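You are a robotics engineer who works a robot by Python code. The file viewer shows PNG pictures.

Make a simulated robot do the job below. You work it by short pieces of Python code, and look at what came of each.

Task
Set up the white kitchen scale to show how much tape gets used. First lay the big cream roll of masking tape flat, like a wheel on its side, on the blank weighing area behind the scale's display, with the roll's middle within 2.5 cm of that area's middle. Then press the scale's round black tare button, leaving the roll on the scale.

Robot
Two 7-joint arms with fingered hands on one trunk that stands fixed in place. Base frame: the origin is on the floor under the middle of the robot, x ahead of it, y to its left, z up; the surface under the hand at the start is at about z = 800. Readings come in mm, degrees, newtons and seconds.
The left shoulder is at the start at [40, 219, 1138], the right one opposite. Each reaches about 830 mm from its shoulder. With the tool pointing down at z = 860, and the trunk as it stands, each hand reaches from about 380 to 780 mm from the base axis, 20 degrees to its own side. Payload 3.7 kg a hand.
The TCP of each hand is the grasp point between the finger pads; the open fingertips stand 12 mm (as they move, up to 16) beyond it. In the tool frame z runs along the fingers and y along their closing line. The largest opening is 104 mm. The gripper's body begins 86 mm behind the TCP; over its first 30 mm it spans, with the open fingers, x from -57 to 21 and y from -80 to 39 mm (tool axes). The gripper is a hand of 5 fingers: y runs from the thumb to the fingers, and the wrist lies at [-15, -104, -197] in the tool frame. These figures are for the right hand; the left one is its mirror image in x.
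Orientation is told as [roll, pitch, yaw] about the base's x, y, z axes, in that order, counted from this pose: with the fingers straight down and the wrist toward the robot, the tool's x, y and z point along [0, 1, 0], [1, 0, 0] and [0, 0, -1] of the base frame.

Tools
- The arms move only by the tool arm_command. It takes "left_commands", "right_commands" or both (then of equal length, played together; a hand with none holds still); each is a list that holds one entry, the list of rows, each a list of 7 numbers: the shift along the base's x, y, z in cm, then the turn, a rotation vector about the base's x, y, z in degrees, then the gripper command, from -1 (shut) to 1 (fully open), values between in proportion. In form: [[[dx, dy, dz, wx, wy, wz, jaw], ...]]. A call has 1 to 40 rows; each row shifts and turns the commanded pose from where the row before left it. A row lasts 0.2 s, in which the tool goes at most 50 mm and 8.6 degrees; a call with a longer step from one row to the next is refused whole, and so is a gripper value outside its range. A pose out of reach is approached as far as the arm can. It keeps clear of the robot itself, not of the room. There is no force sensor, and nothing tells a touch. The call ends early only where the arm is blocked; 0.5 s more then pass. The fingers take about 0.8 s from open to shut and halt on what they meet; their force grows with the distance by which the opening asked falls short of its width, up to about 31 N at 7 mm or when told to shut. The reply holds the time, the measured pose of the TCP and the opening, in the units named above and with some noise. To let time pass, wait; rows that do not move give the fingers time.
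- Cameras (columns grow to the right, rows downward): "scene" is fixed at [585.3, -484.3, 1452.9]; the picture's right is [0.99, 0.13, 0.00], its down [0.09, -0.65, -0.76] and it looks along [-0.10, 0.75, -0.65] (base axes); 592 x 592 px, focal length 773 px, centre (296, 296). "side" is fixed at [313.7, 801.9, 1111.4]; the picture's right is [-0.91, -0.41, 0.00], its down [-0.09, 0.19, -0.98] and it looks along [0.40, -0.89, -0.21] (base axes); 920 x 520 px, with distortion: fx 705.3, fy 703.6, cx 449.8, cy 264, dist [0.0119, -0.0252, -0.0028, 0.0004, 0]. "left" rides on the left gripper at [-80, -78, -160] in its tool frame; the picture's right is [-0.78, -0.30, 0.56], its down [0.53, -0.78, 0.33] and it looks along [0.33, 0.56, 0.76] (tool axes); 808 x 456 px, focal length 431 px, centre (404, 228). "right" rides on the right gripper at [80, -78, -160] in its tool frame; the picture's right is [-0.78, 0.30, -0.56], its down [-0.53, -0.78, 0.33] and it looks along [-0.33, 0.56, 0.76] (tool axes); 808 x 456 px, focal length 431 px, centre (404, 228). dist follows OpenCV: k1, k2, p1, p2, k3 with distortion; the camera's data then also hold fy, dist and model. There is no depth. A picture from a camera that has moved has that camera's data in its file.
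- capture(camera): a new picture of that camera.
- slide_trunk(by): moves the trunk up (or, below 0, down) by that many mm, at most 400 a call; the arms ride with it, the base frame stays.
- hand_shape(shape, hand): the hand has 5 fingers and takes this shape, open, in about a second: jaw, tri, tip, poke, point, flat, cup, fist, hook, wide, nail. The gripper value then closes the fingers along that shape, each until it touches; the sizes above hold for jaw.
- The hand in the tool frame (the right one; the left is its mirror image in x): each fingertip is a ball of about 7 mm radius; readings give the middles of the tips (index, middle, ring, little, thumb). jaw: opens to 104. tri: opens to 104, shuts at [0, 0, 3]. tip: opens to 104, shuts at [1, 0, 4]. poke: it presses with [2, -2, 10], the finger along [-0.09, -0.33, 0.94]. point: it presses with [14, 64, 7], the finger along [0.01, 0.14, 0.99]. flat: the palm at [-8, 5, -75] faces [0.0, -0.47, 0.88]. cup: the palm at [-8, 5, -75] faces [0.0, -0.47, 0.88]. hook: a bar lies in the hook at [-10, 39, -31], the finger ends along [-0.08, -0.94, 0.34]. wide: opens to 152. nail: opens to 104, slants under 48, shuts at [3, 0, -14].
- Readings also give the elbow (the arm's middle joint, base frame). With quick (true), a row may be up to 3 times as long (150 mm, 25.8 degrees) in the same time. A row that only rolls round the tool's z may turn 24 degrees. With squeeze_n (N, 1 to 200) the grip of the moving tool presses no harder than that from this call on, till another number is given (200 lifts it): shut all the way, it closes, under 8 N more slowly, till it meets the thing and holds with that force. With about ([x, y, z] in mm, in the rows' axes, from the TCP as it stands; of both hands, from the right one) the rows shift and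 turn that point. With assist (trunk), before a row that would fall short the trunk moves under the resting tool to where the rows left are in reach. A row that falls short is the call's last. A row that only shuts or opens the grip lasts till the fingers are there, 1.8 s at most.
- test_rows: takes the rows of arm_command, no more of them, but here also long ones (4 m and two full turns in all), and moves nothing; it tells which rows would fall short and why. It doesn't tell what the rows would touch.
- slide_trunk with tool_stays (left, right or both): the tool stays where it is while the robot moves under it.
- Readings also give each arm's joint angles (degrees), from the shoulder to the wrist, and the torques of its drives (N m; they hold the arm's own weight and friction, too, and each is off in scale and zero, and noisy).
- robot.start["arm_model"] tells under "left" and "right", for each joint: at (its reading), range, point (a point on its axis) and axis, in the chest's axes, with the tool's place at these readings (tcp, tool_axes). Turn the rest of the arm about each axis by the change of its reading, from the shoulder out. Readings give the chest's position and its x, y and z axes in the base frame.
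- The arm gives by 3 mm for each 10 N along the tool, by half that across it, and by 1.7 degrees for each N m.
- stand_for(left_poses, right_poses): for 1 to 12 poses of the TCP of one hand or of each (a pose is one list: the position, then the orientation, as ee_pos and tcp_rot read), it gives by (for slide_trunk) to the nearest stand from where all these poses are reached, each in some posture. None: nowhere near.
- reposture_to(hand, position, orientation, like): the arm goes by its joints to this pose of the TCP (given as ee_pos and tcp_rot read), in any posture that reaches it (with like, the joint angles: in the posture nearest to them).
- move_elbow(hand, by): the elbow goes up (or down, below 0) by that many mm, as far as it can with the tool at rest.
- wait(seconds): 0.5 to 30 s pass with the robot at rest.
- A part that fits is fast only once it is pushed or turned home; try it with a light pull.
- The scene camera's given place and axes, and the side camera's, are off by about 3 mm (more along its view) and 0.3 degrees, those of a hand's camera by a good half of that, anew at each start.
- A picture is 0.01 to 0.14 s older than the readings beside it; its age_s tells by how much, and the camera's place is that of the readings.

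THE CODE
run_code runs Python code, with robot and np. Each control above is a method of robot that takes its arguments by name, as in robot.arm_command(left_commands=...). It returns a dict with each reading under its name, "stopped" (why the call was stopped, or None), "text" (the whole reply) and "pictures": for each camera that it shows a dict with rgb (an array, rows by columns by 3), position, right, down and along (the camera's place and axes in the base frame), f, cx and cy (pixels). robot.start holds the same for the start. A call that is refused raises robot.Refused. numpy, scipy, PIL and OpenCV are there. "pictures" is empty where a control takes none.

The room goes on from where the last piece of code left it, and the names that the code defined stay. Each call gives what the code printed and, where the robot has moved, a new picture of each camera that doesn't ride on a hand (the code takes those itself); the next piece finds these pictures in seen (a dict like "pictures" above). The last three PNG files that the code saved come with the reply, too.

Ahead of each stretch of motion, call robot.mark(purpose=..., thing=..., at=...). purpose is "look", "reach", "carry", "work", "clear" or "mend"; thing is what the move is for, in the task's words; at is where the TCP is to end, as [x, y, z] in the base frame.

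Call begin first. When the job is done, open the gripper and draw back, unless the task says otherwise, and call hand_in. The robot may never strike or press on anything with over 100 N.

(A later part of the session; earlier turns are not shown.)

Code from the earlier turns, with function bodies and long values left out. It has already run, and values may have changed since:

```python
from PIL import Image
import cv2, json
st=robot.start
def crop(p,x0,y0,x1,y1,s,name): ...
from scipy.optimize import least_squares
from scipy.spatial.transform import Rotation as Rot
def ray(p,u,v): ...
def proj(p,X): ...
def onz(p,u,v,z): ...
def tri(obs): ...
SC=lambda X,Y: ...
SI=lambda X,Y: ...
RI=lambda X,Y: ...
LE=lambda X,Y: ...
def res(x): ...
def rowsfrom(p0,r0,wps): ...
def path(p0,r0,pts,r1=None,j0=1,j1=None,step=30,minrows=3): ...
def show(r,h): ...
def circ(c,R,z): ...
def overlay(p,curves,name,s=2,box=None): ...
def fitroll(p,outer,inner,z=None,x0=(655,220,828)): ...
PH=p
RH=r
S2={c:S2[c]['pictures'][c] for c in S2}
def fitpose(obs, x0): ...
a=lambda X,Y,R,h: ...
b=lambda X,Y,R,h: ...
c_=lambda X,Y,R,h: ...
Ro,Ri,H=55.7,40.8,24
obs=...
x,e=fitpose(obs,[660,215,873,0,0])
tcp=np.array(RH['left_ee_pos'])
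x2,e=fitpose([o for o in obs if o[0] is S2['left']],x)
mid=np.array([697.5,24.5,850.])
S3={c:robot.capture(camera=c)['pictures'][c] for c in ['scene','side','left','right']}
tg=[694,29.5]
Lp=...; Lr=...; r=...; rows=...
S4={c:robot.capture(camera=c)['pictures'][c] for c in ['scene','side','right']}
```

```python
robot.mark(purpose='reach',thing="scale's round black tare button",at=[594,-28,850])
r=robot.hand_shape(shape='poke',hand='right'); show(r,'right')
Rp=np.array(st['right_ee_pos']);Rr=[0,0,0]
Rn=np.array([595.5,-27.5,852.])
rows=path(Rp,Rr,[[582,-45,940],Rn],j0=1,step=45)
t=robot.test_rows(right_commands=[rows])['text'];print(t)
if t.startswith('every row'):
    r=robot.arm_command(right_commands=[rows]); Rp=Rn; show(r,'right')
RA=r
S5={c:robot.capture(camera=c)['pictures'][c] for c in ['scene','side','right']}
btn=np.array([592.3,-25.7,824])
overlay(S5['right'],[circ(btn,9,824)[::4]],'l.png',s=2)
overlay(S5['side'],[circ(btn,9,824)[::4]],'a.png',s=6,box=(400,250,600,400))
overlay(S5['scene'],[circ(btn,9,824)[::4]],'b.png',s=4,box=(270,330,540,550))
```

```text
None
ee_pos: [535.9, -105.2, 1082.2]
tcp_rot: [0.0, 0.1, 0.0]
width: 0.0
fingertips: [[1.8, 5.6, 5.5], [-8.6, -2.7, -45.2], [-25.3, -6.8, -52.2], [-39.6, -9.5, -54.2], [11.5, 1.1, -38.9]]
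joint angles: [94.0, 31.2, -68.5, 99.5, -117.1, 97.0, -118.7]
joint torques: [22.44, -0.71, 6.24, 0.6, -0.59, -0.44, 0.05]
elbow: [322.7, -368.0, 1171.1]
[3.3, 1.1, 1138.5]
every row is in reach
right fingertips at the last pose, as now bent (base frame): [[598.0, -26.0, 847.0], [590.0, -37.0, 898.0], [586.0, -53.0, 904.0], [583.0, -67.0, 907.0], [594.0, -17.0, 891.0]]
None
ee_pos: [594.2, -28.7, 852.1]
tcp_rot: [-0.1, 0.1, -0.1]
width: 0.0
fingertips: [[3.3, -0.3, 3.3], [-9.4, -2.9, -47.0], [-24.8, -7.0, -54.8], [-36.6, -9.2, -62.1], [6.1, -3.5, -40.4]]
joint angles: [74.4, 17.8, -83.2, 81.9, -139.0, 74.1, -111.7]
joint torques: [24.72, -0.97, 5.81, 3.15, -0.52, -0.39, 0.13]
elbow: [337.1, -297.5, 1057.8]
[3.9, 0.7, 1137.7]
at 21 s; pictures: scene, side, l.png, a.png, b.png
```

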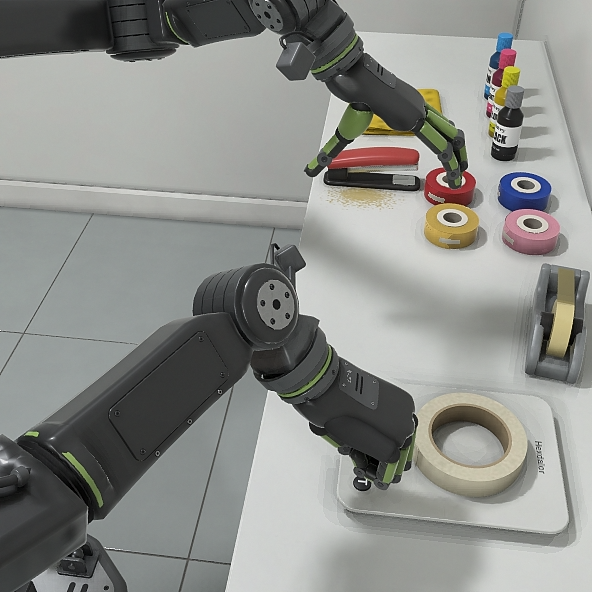

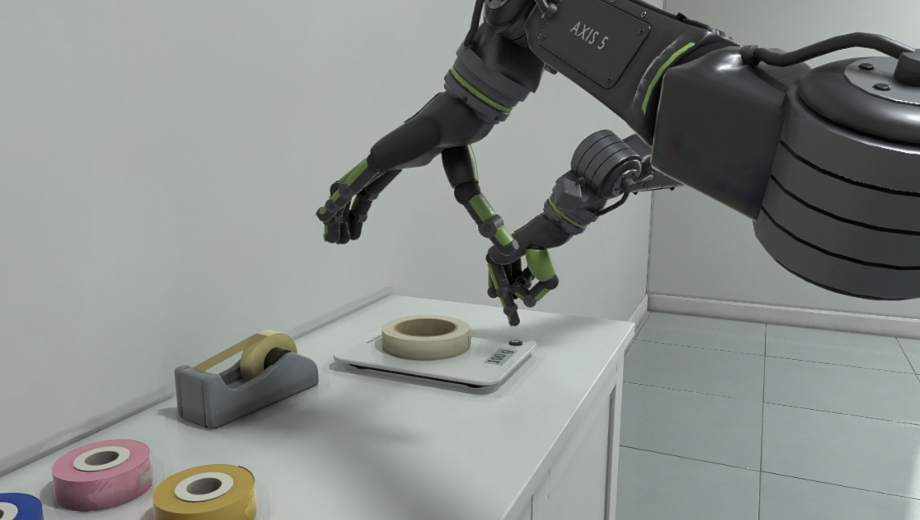

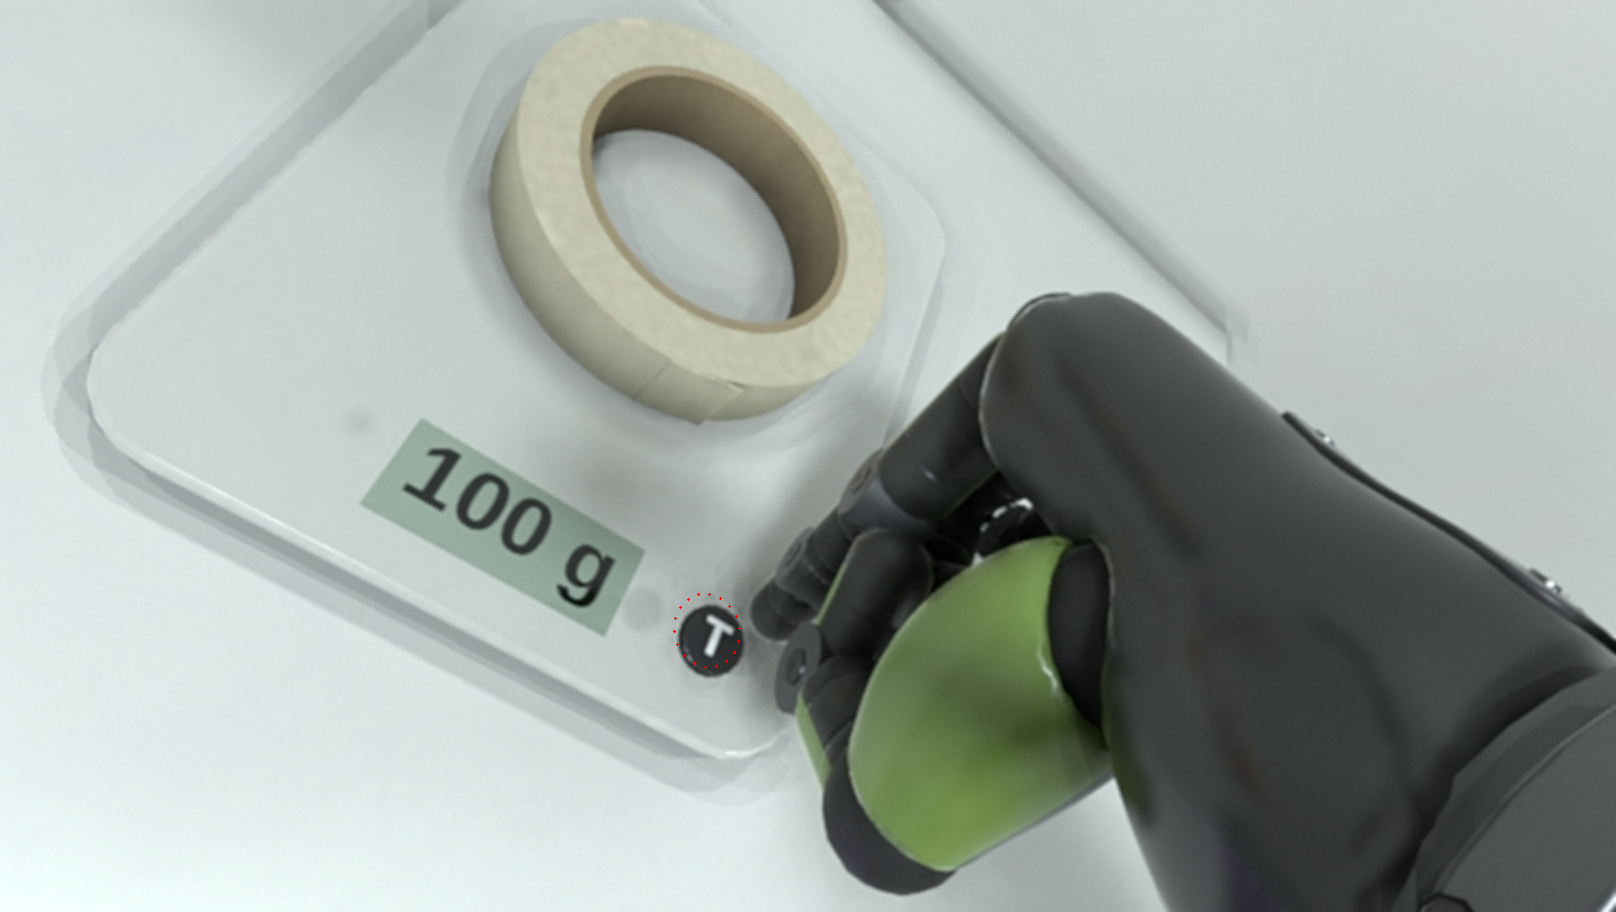

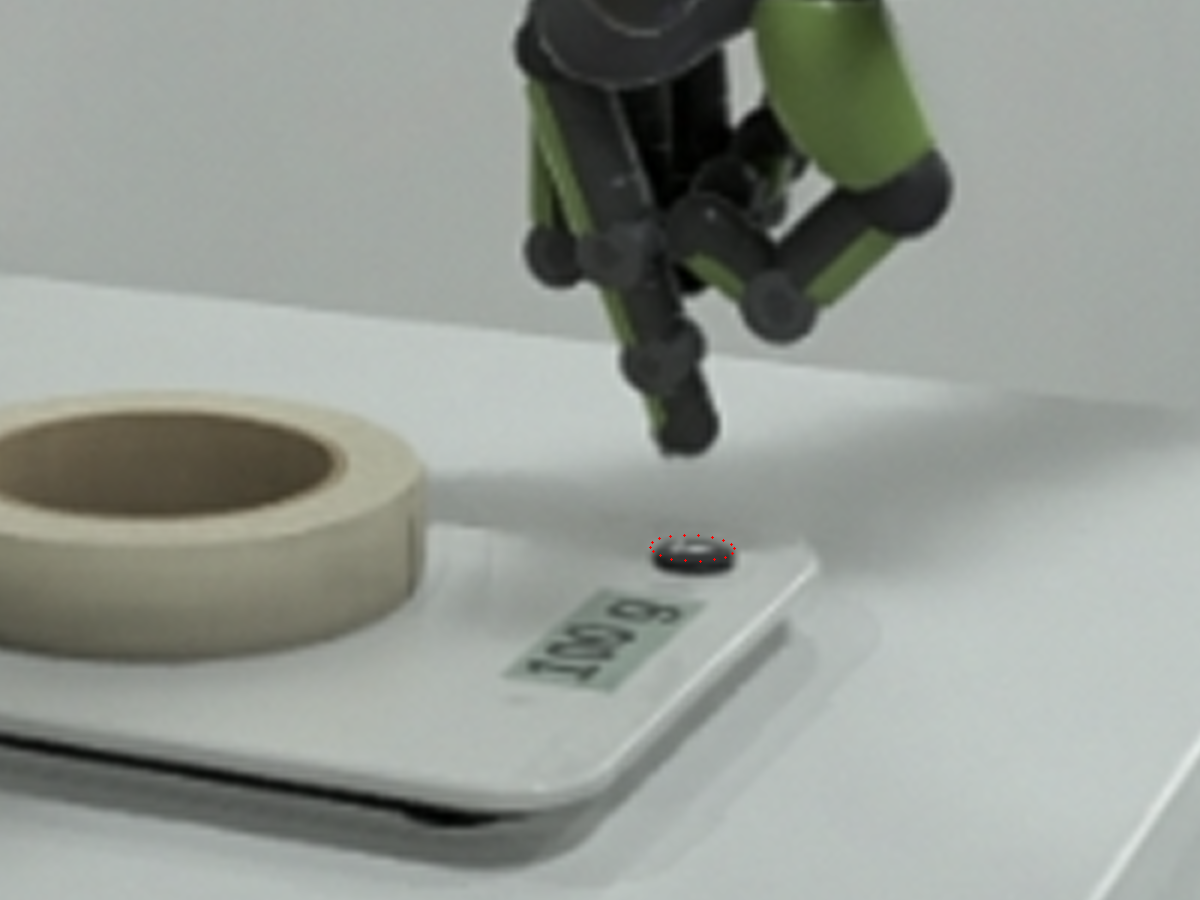

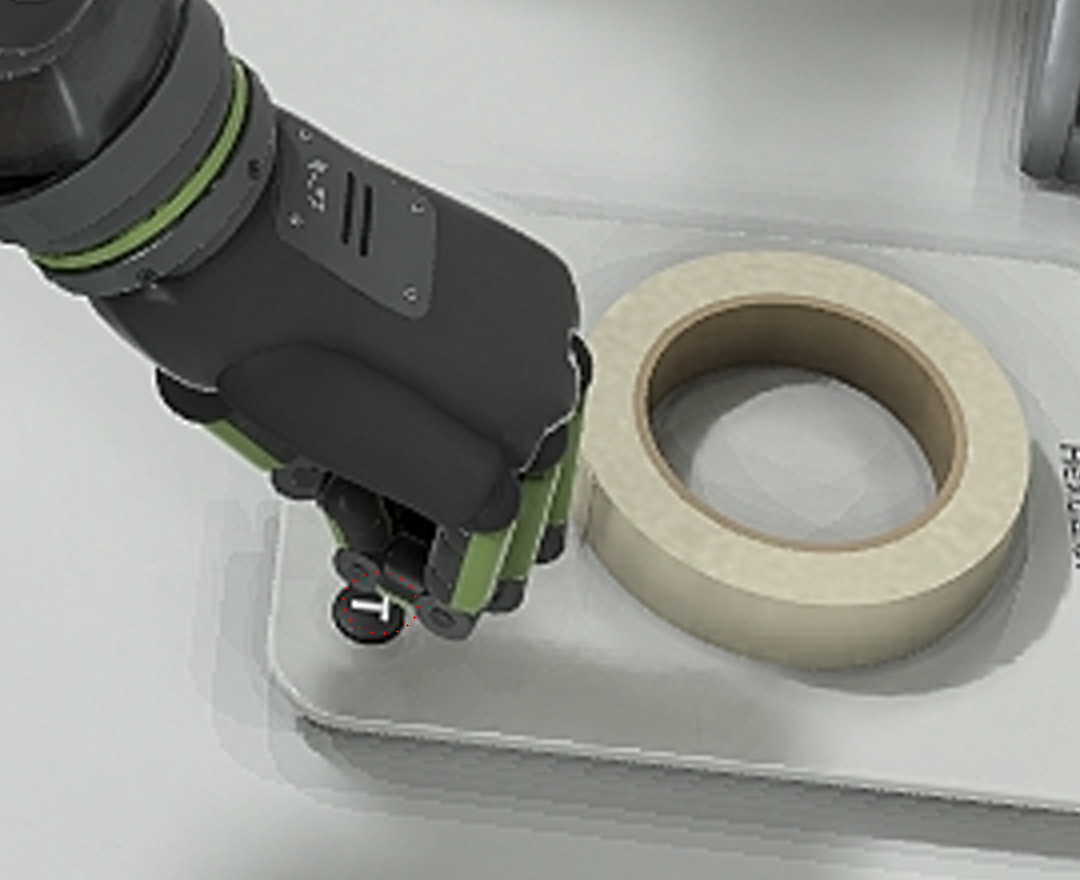

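```python
b2=onz(S5['right'],712/2,638/2,823.7)
tip=np.array(RA['right_ee_pos'])+np.array([-0.3,3.3,-3.3])
print('button by hand cam',b2,'tip',tip,'tip px',proj(S5['right'],tip)*2,(proj(S5['side'],tip)-[400,250])*6)
d=np.clip((b2*0.7+btn*0.3)[:2]-tip[:2],-4,4);print(d)
robot.mark(purpose='work',thing="scale's round black tare button",at=[592,-30,830])
rows=[[d[0]/20,d[1]/20,-0.5,0,0,0,1],[d[0]/20,d[1]/20,-0.7,0,0,0,1],[0,0,-0.45,0,0,0,1],[0,0,-0.3,0,0,0,1],[0,0,-0.2,0,0,0,1],[0,0,-0.1,0,0,0,1]]
rows=[[float(v) for v in q] for q in rows]
r=robot.arm_command(right_commands=[rows]); Rp=Rp+10*np.array(rows)[:,:3].sum(0); print(Rp); show(r,'right')
S6={c:robot.capture(camera=c)['pictures'][c] for c in ['side','right']}
overlay(S6['right'],[],'l.png',s=2)
overlay(S6['side'],[],'a.png',s=8,box=(450,290,570,390))
```

```text
button by hand cam [591.2 -27.6 823.7] tip [593.9 -25.4 848.8] tip px [[761.1 603.9]] [[687.1 437.1]]
[-2.3 -1.7]
[593.2 -29.2 829.5]
None
ee_pos: [590.6, -29.9, 829.9]
tcp_rot: [0.0, 0.1, 0.0]
width: 0.0
fingertips: [[3.3, -0.3, 3.3], [-9.4, -2.9, -47.0], [-24.8, -7.0, -54.8], [-36.6, -9.2, -62.1], [6.1, -3.5, -40.4]]
joint angles: [72.5, 17.9, -84.5, 81.3, -140.8, 72.1, -110.6]
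joint torques: [22.27, -1.23, 5.04, 2.16, -0.38, -0.26, 0.04]
elbow: [332.7, -294.3, 1049.4]
[3.6, 0.7, 1137.7]
at 22 s; pictures: scene, side, l.png, a.png
```

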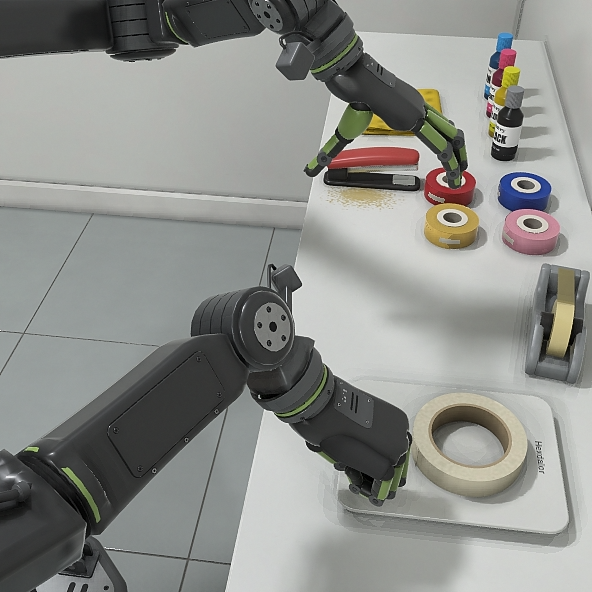

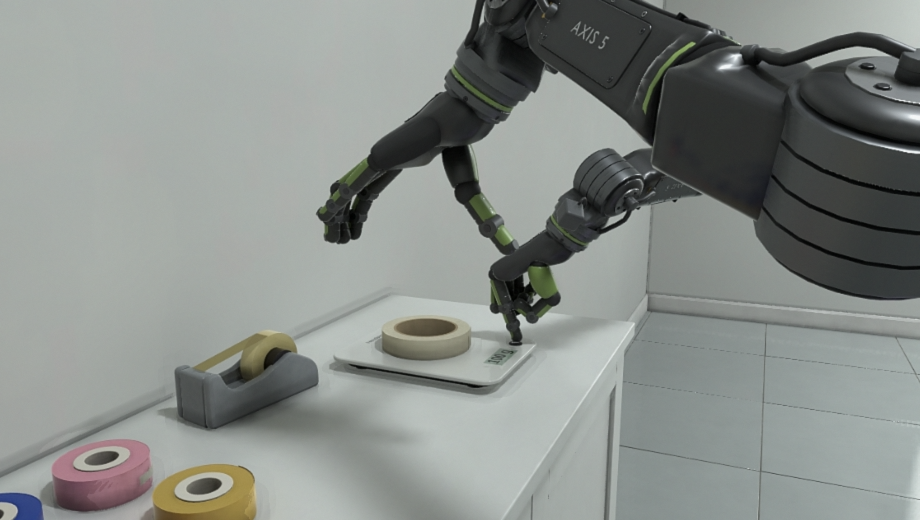

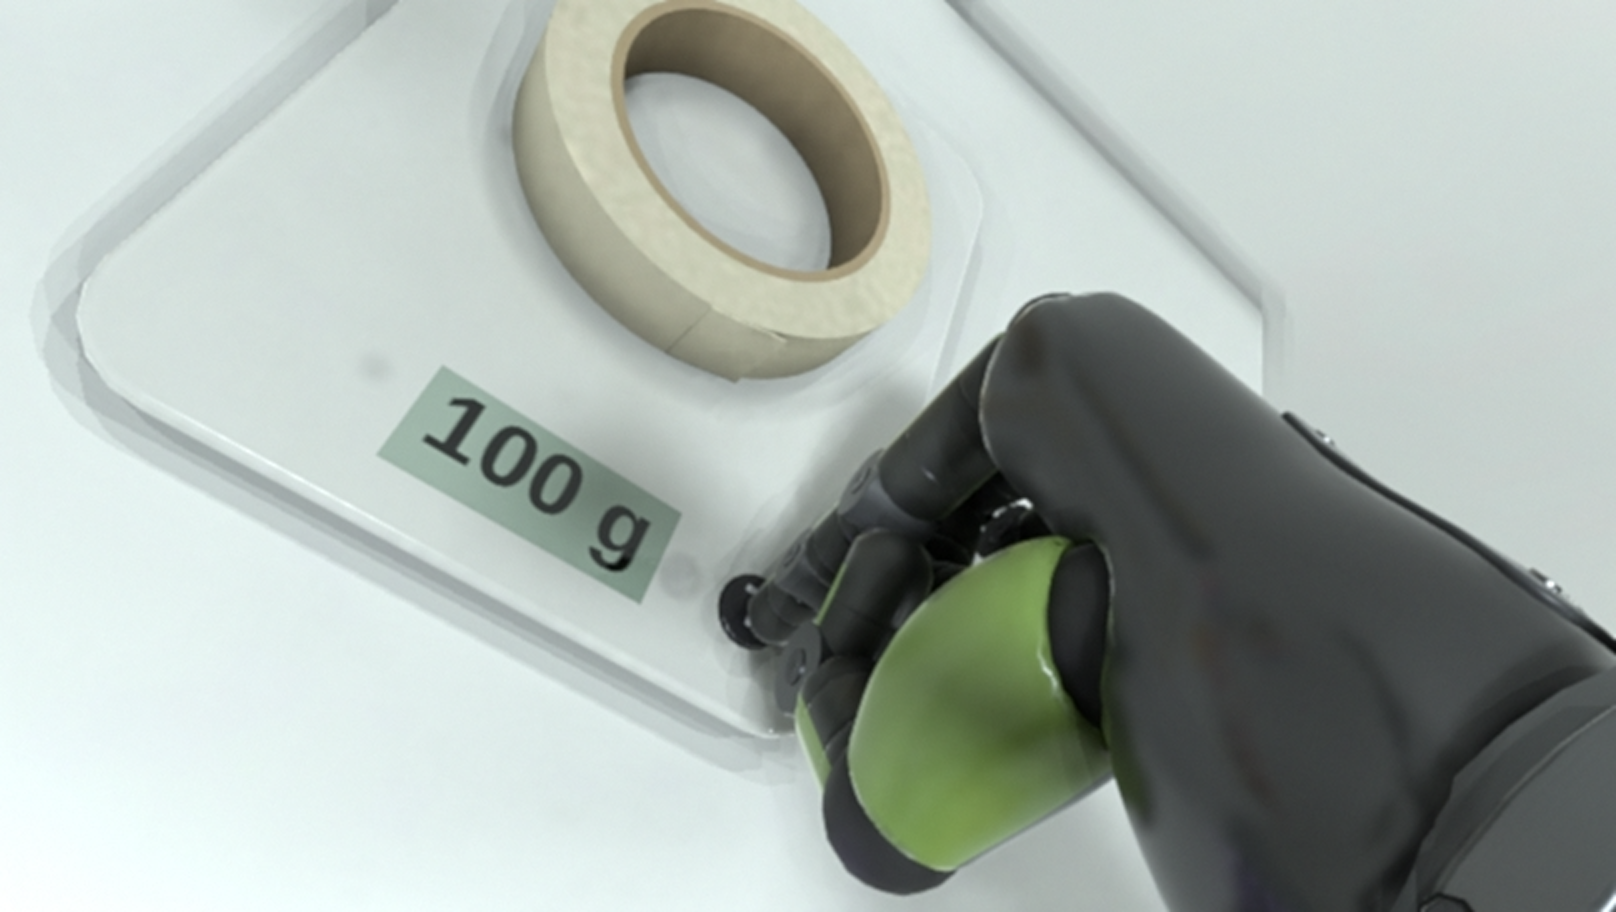

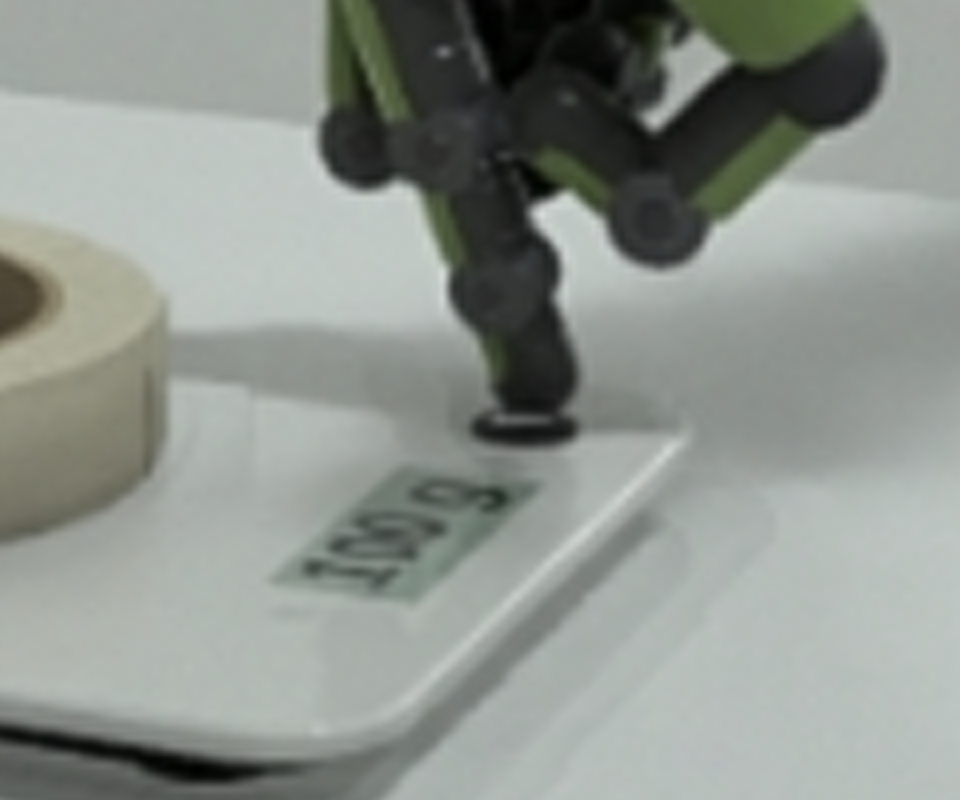

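```python
rows=[[0,0,-0.12,0,0,0,1],[0,0,-0.08,0,0,0,1]]
r=robot.arm_command(right_commands=[rows]); Rp=Rp+10*np.array(rows)[:,:3].sum(0); print(Rp); show(r,'right')
S7={c:robot.capture(camera=c)['pictures'][c] for c in ['side','right']}
overlay(S7['right'],[],'l.png',s=4,box=(170,160,450,390))
Image.fromarray(np.hstack([cv2.resize(S['side']['rgb'][325:370,490:540],None,fx=10,fy=10,interpolation=cv2.INTER_CUBIC) for S in (S5,S6,S7)])).save('a.png')
```

```text
[593.2 -29.2 827.5]
None
ee_pos: [590.2, -30.8, 829.3]
tcp_rot: [-0.1, 0.1, -0.1]
width: 0.0
fingertips: [[2.3, -0.4, 2.9], [-9.4, -2.9, -47.0], [-24.8, -7.0, -54.8], [-36.6, -9.2, -62.1], [6.1, -3.5, -40.4]]
joint angles: [72.4, 17.8, -84.5, 81.5, -140.9, 72.2, -110.5]
joint torques: [22.47, -1.85, 5.62, 2.94, -0.41, -0.34, 0.04]
elbow: [333.4, -299.5, 1048.4]
[3.5, 0.6, 1137.7]
at 23 s; pictures: scene, side, l.png, a.png
```

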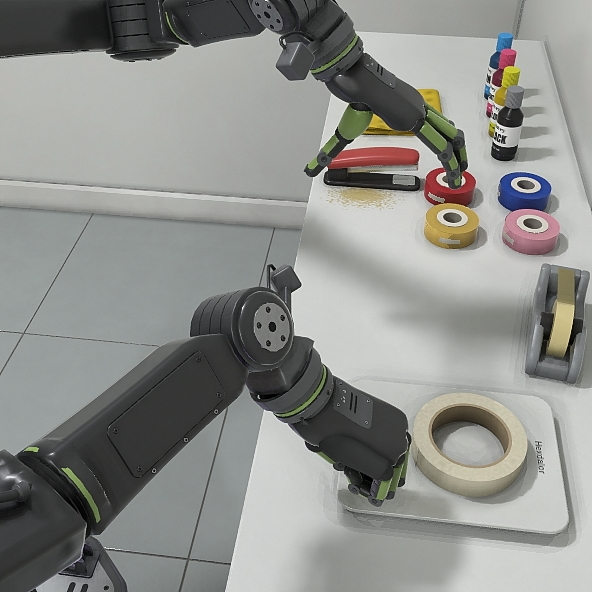

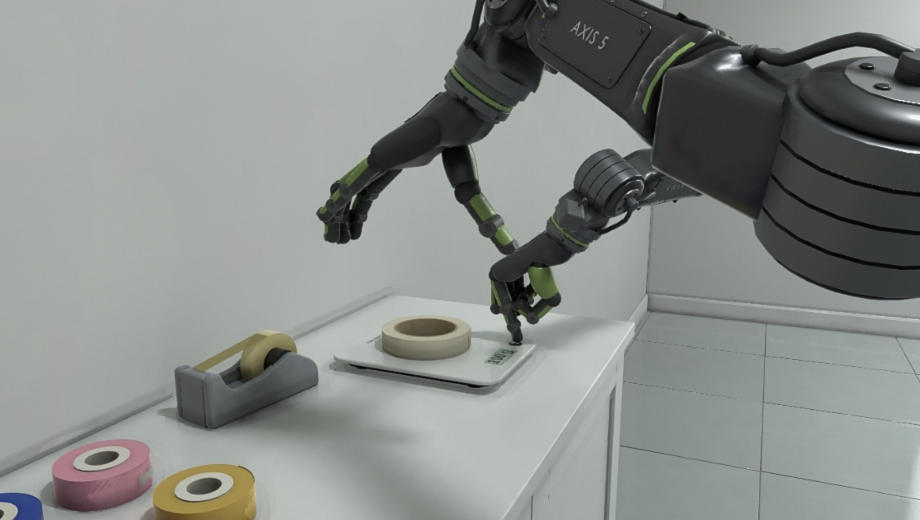

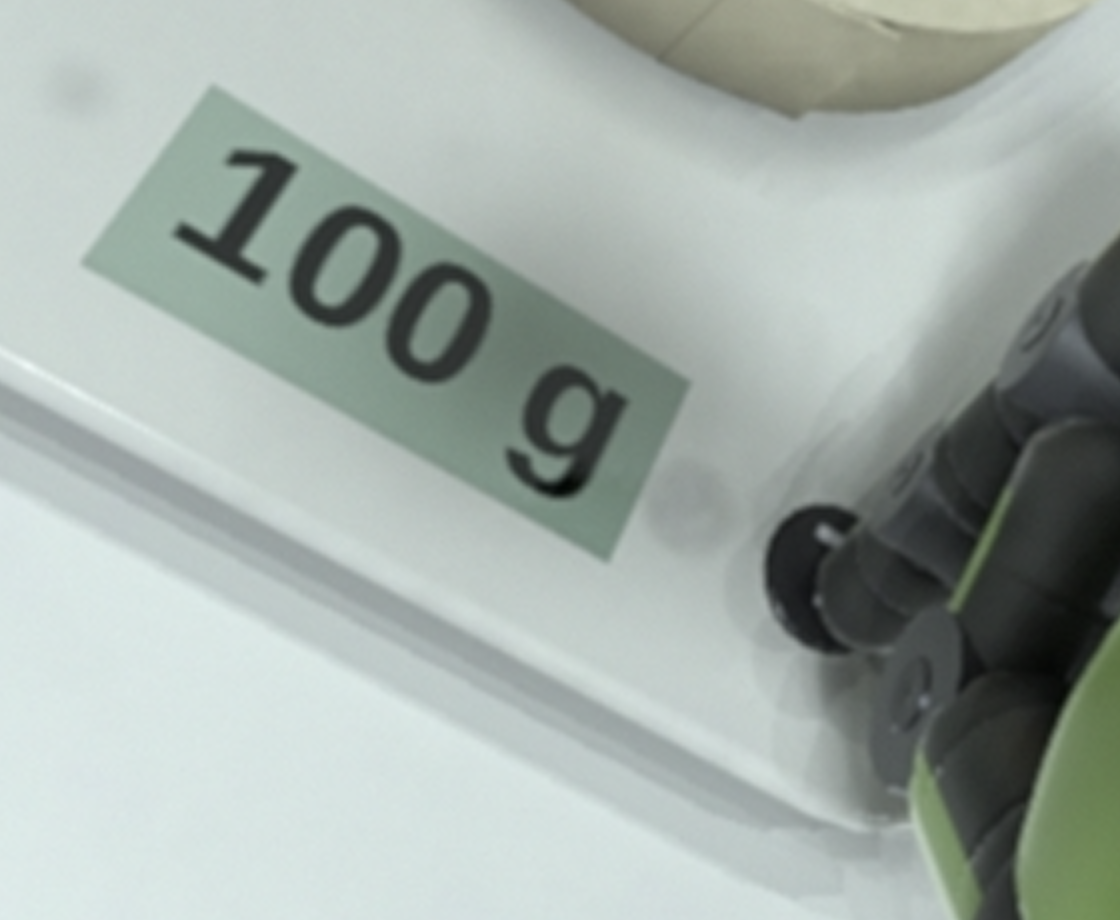

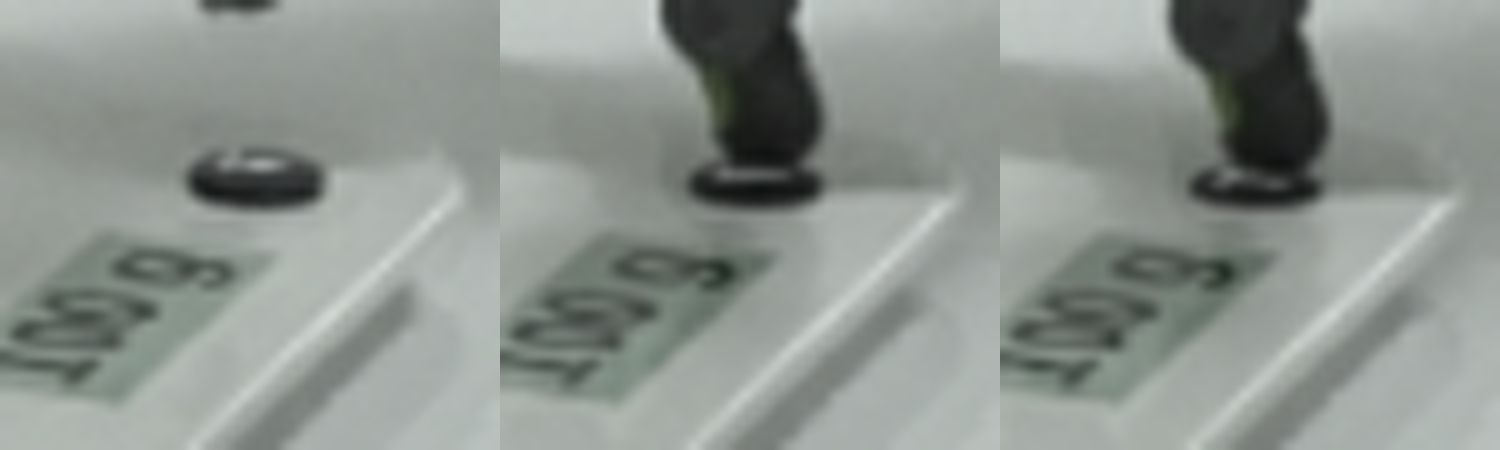

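```python
robot.mark(purpose='clear',thing="scale's round black tare button",at=[591,-30,865])
Rn=Rp+np.array([0,0,38.])
rows=path(Rp,Rr,[Rn],j0=1,step=18)
r=robot.arm_command(right_commands=[rows]); Rp=Rn; show(r,'right')
S8={c:robot.capture(camera=c)['pictures'][c] for c in ['side','right']}
overlay(S8['right'],[],'l.png',s=2)
```

```text
None
ee_pos: [590.4, -31.0, 866.5]
tcp_rot: [0.0, 0.2, 0.0]
width: 0.0
fingertips: [[1.3, 0.7, 2.2], [-9.4, -2.9, -47.0], [-24.8, -7.0, -54.8], [-36.6, -9.2, -62.1], [6.1, -3.5, -40.4]]
joint angles: [75.8, 18.5, -83.0, 83.6, -137.7, 75.5, -111.6]
joint torques: [24.63, -0.95, 6.24, 2.5, -0.53, -0.39, 0.14]
elbow: [340.2, -299.7, 1064.9]
[3.9, 0.7, 1137.7]
at 24 s; pictures: scene, side, l.png
```

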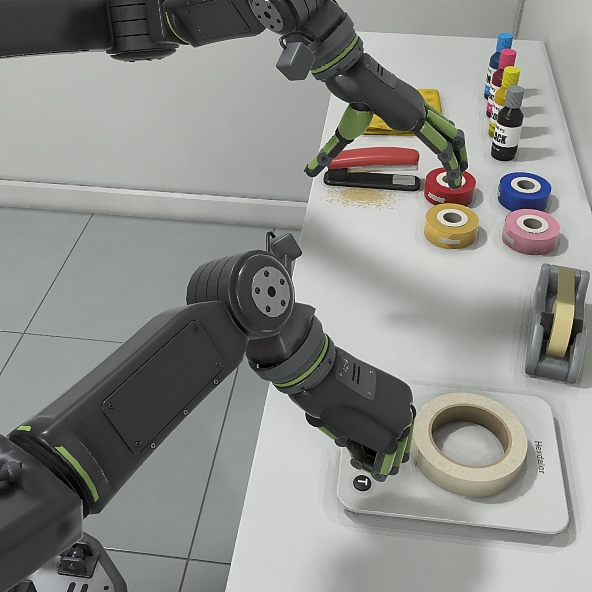

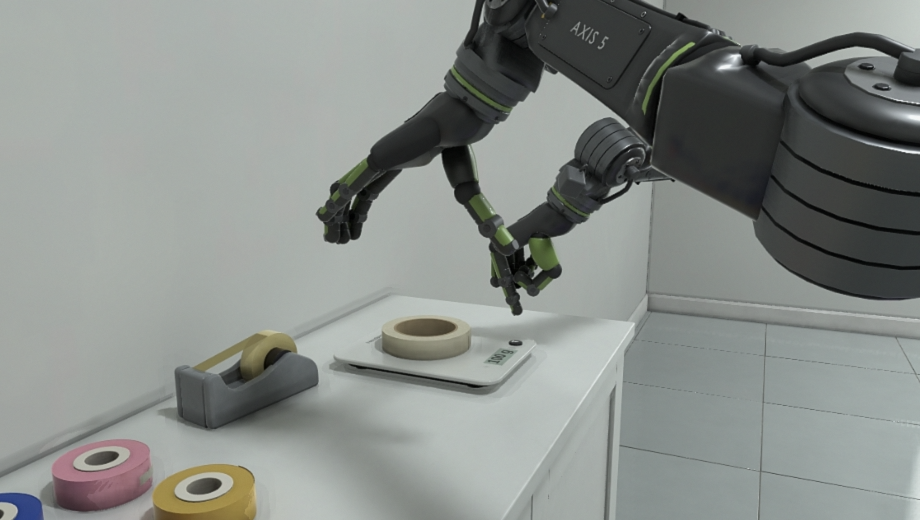

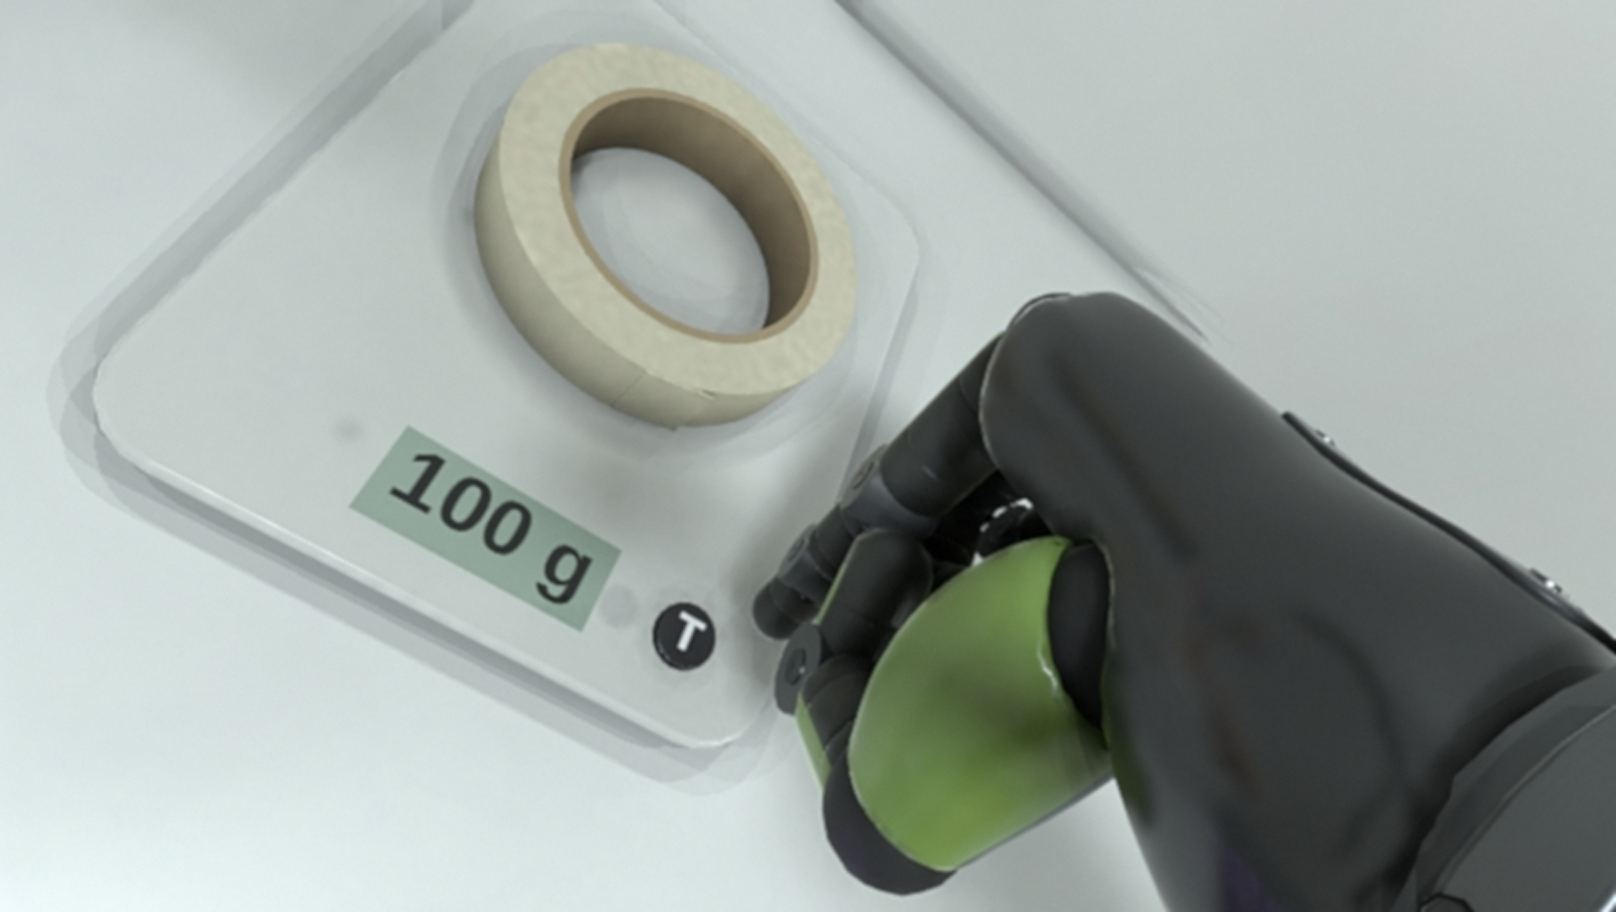

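```python
r=robot.wait(seconds=2)
S9={c:robot.capture(camera=c)['pictures'][c] for c in ['side','right']}
overlay(S9['right'],[],'l.png',s=4,box=(150,170,430,400))
```

```text
at 26 s; pictures: scene, side, l.png
```

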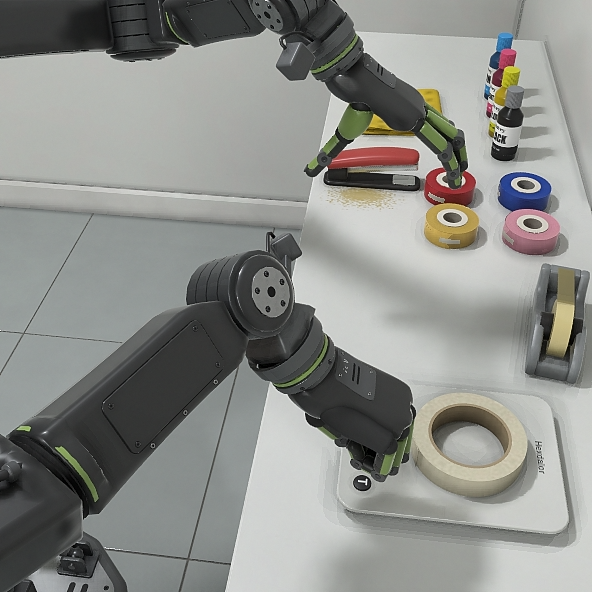

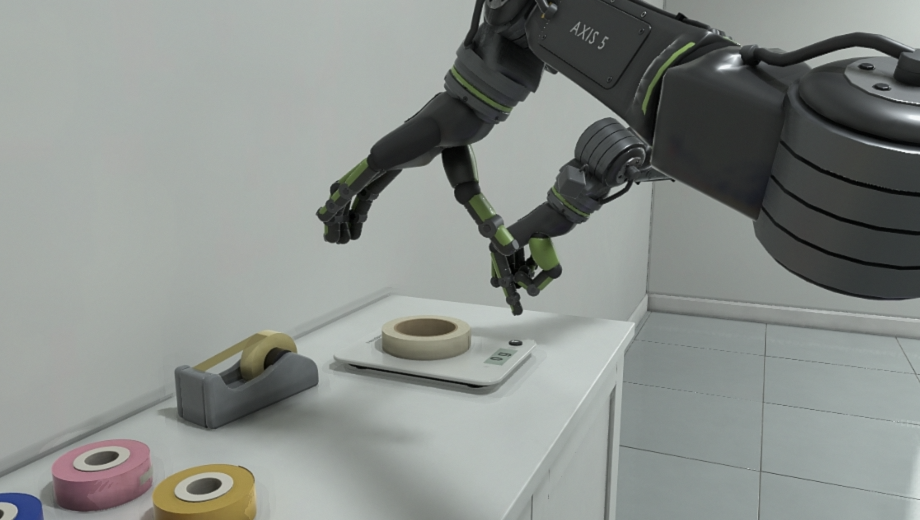

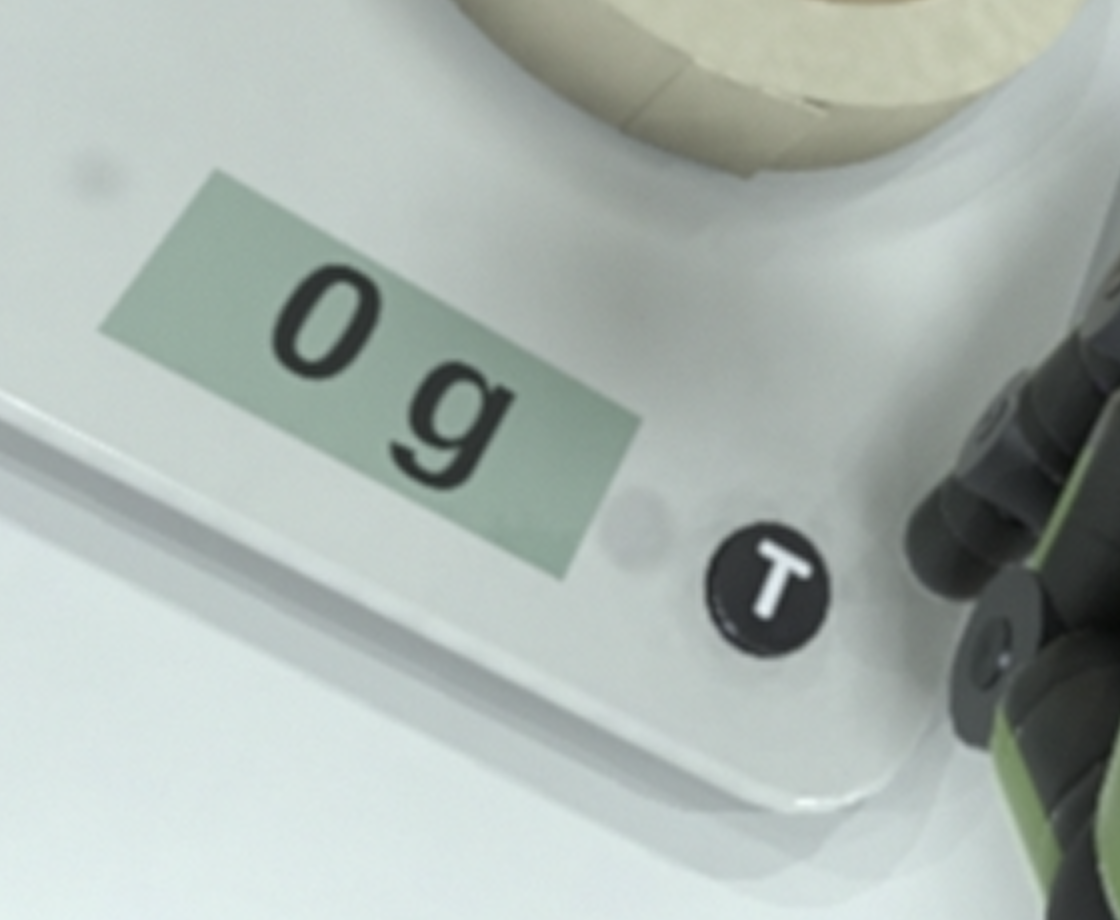

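```python
robot.mark(purpose='clear',thing="scale's round black tare button",at=[535,-130,1010])
Rn=np.array([537,-130,1010.])
rows=path(Rp,Rr,[[582,-45,920],Rn],j0=1,step=45)
r=robot.arm_command(right_commands=[rows]); Rp=Rn
r=robot.hand_shape(shape='jaw',hand='right'); show(r,'right')
SF={c:robot.capture(camera=c)['pictures'][c] for c in ['scene','side','right']}
overlay(SF['right'],[circ([696,29.5],55.7,845)],'l.png',s=2)
overlay(SF['scene'],[circ([696,29.5],55.7,845)],'b.png',s=4,box=(320,330,592,550))
```

```text
None
ee_pos: [535.4, -129.9, 1010.2]
tcp_rot: [0.0, 0.2, 0.0]
width: 96.7
fingertips: [[6.0, 55.5, 4.7], [-11.0, 55.6, 5.1], [-28.2, 51.5, 1.7], [-43.4, 46.7, -15.3], [1.5, -56.7, 2.7]]
joint angles: [87.4, 37.8, -72.6, 105.5, -121.6, 89.9, -117.0]
joint torques: [21.38, -1.21, 6.05, 1.45, -0.65, -0.54, 0.13]
elbow: [300.5, -399.3, 1127.3]
[3.0, -0.5, 1135.1]
at 29 s; pictures: scene, side, l.png, b.png
```

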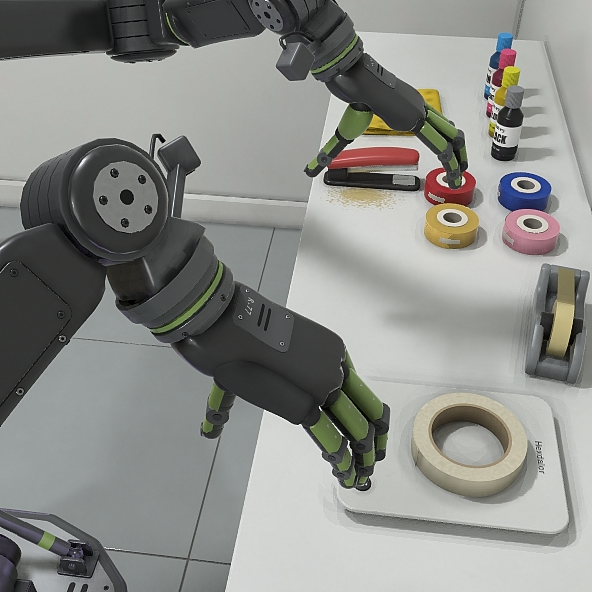

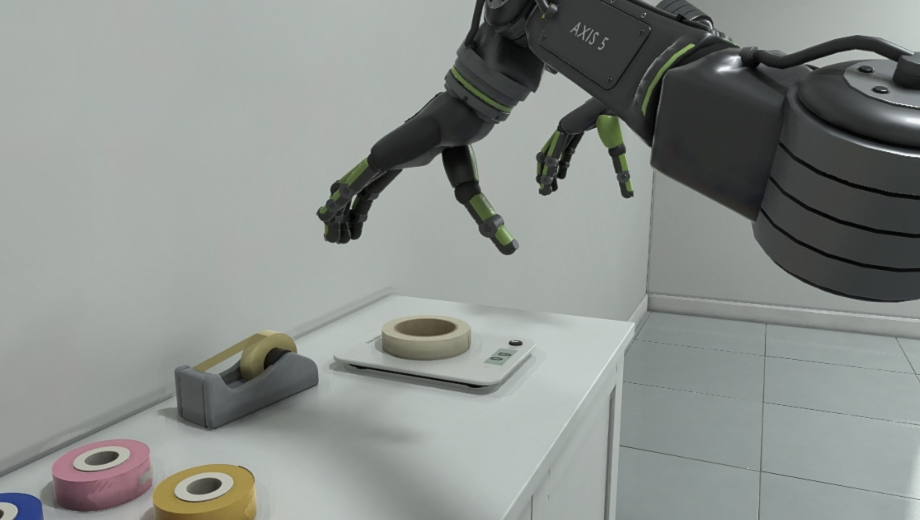

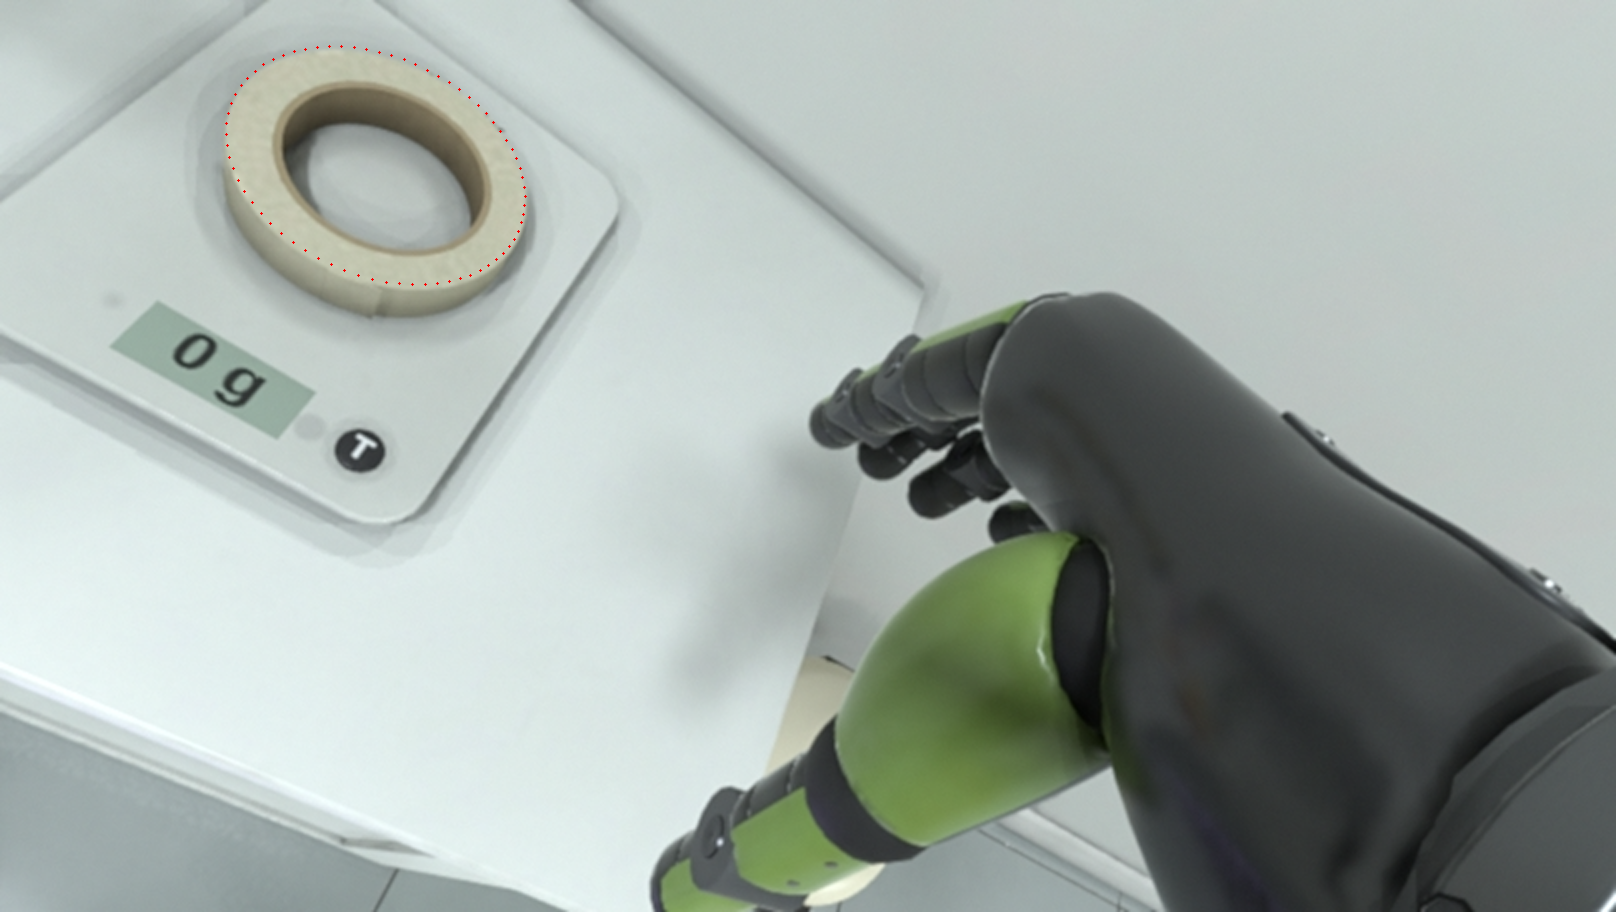

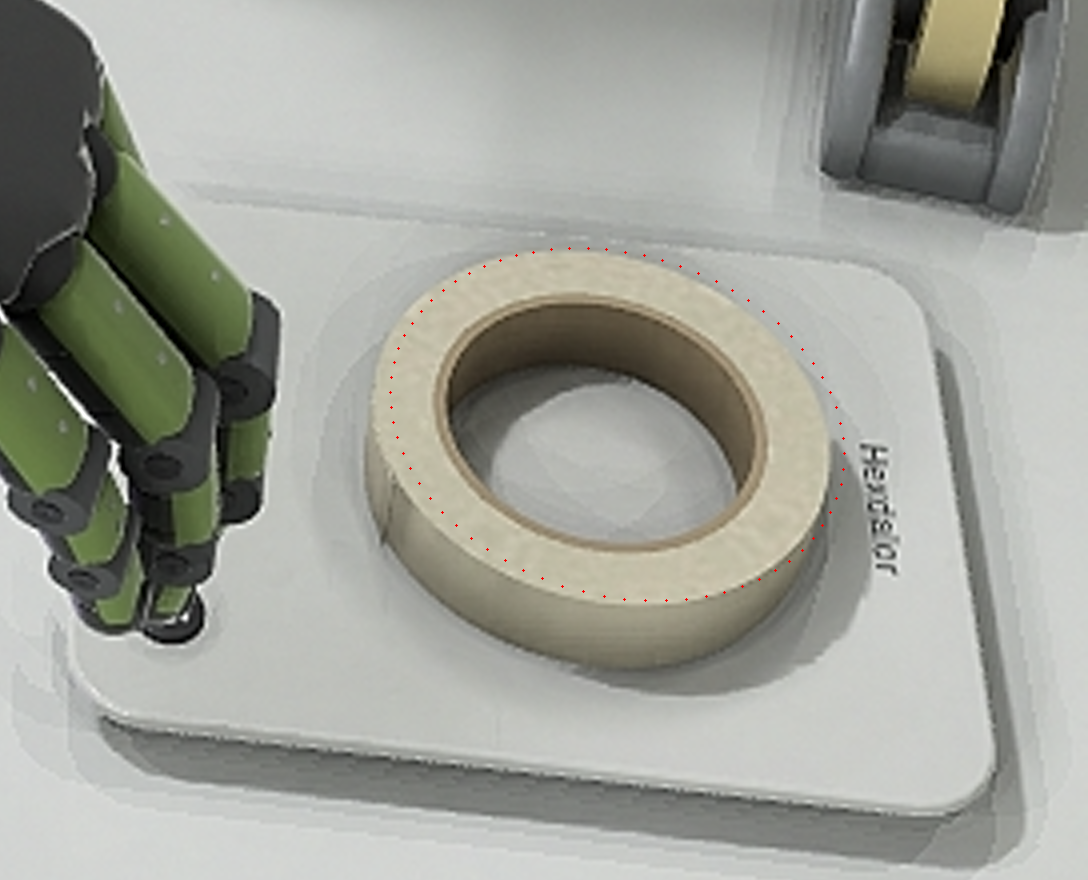

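Request:
hand_in()

```text
Handed in.
```

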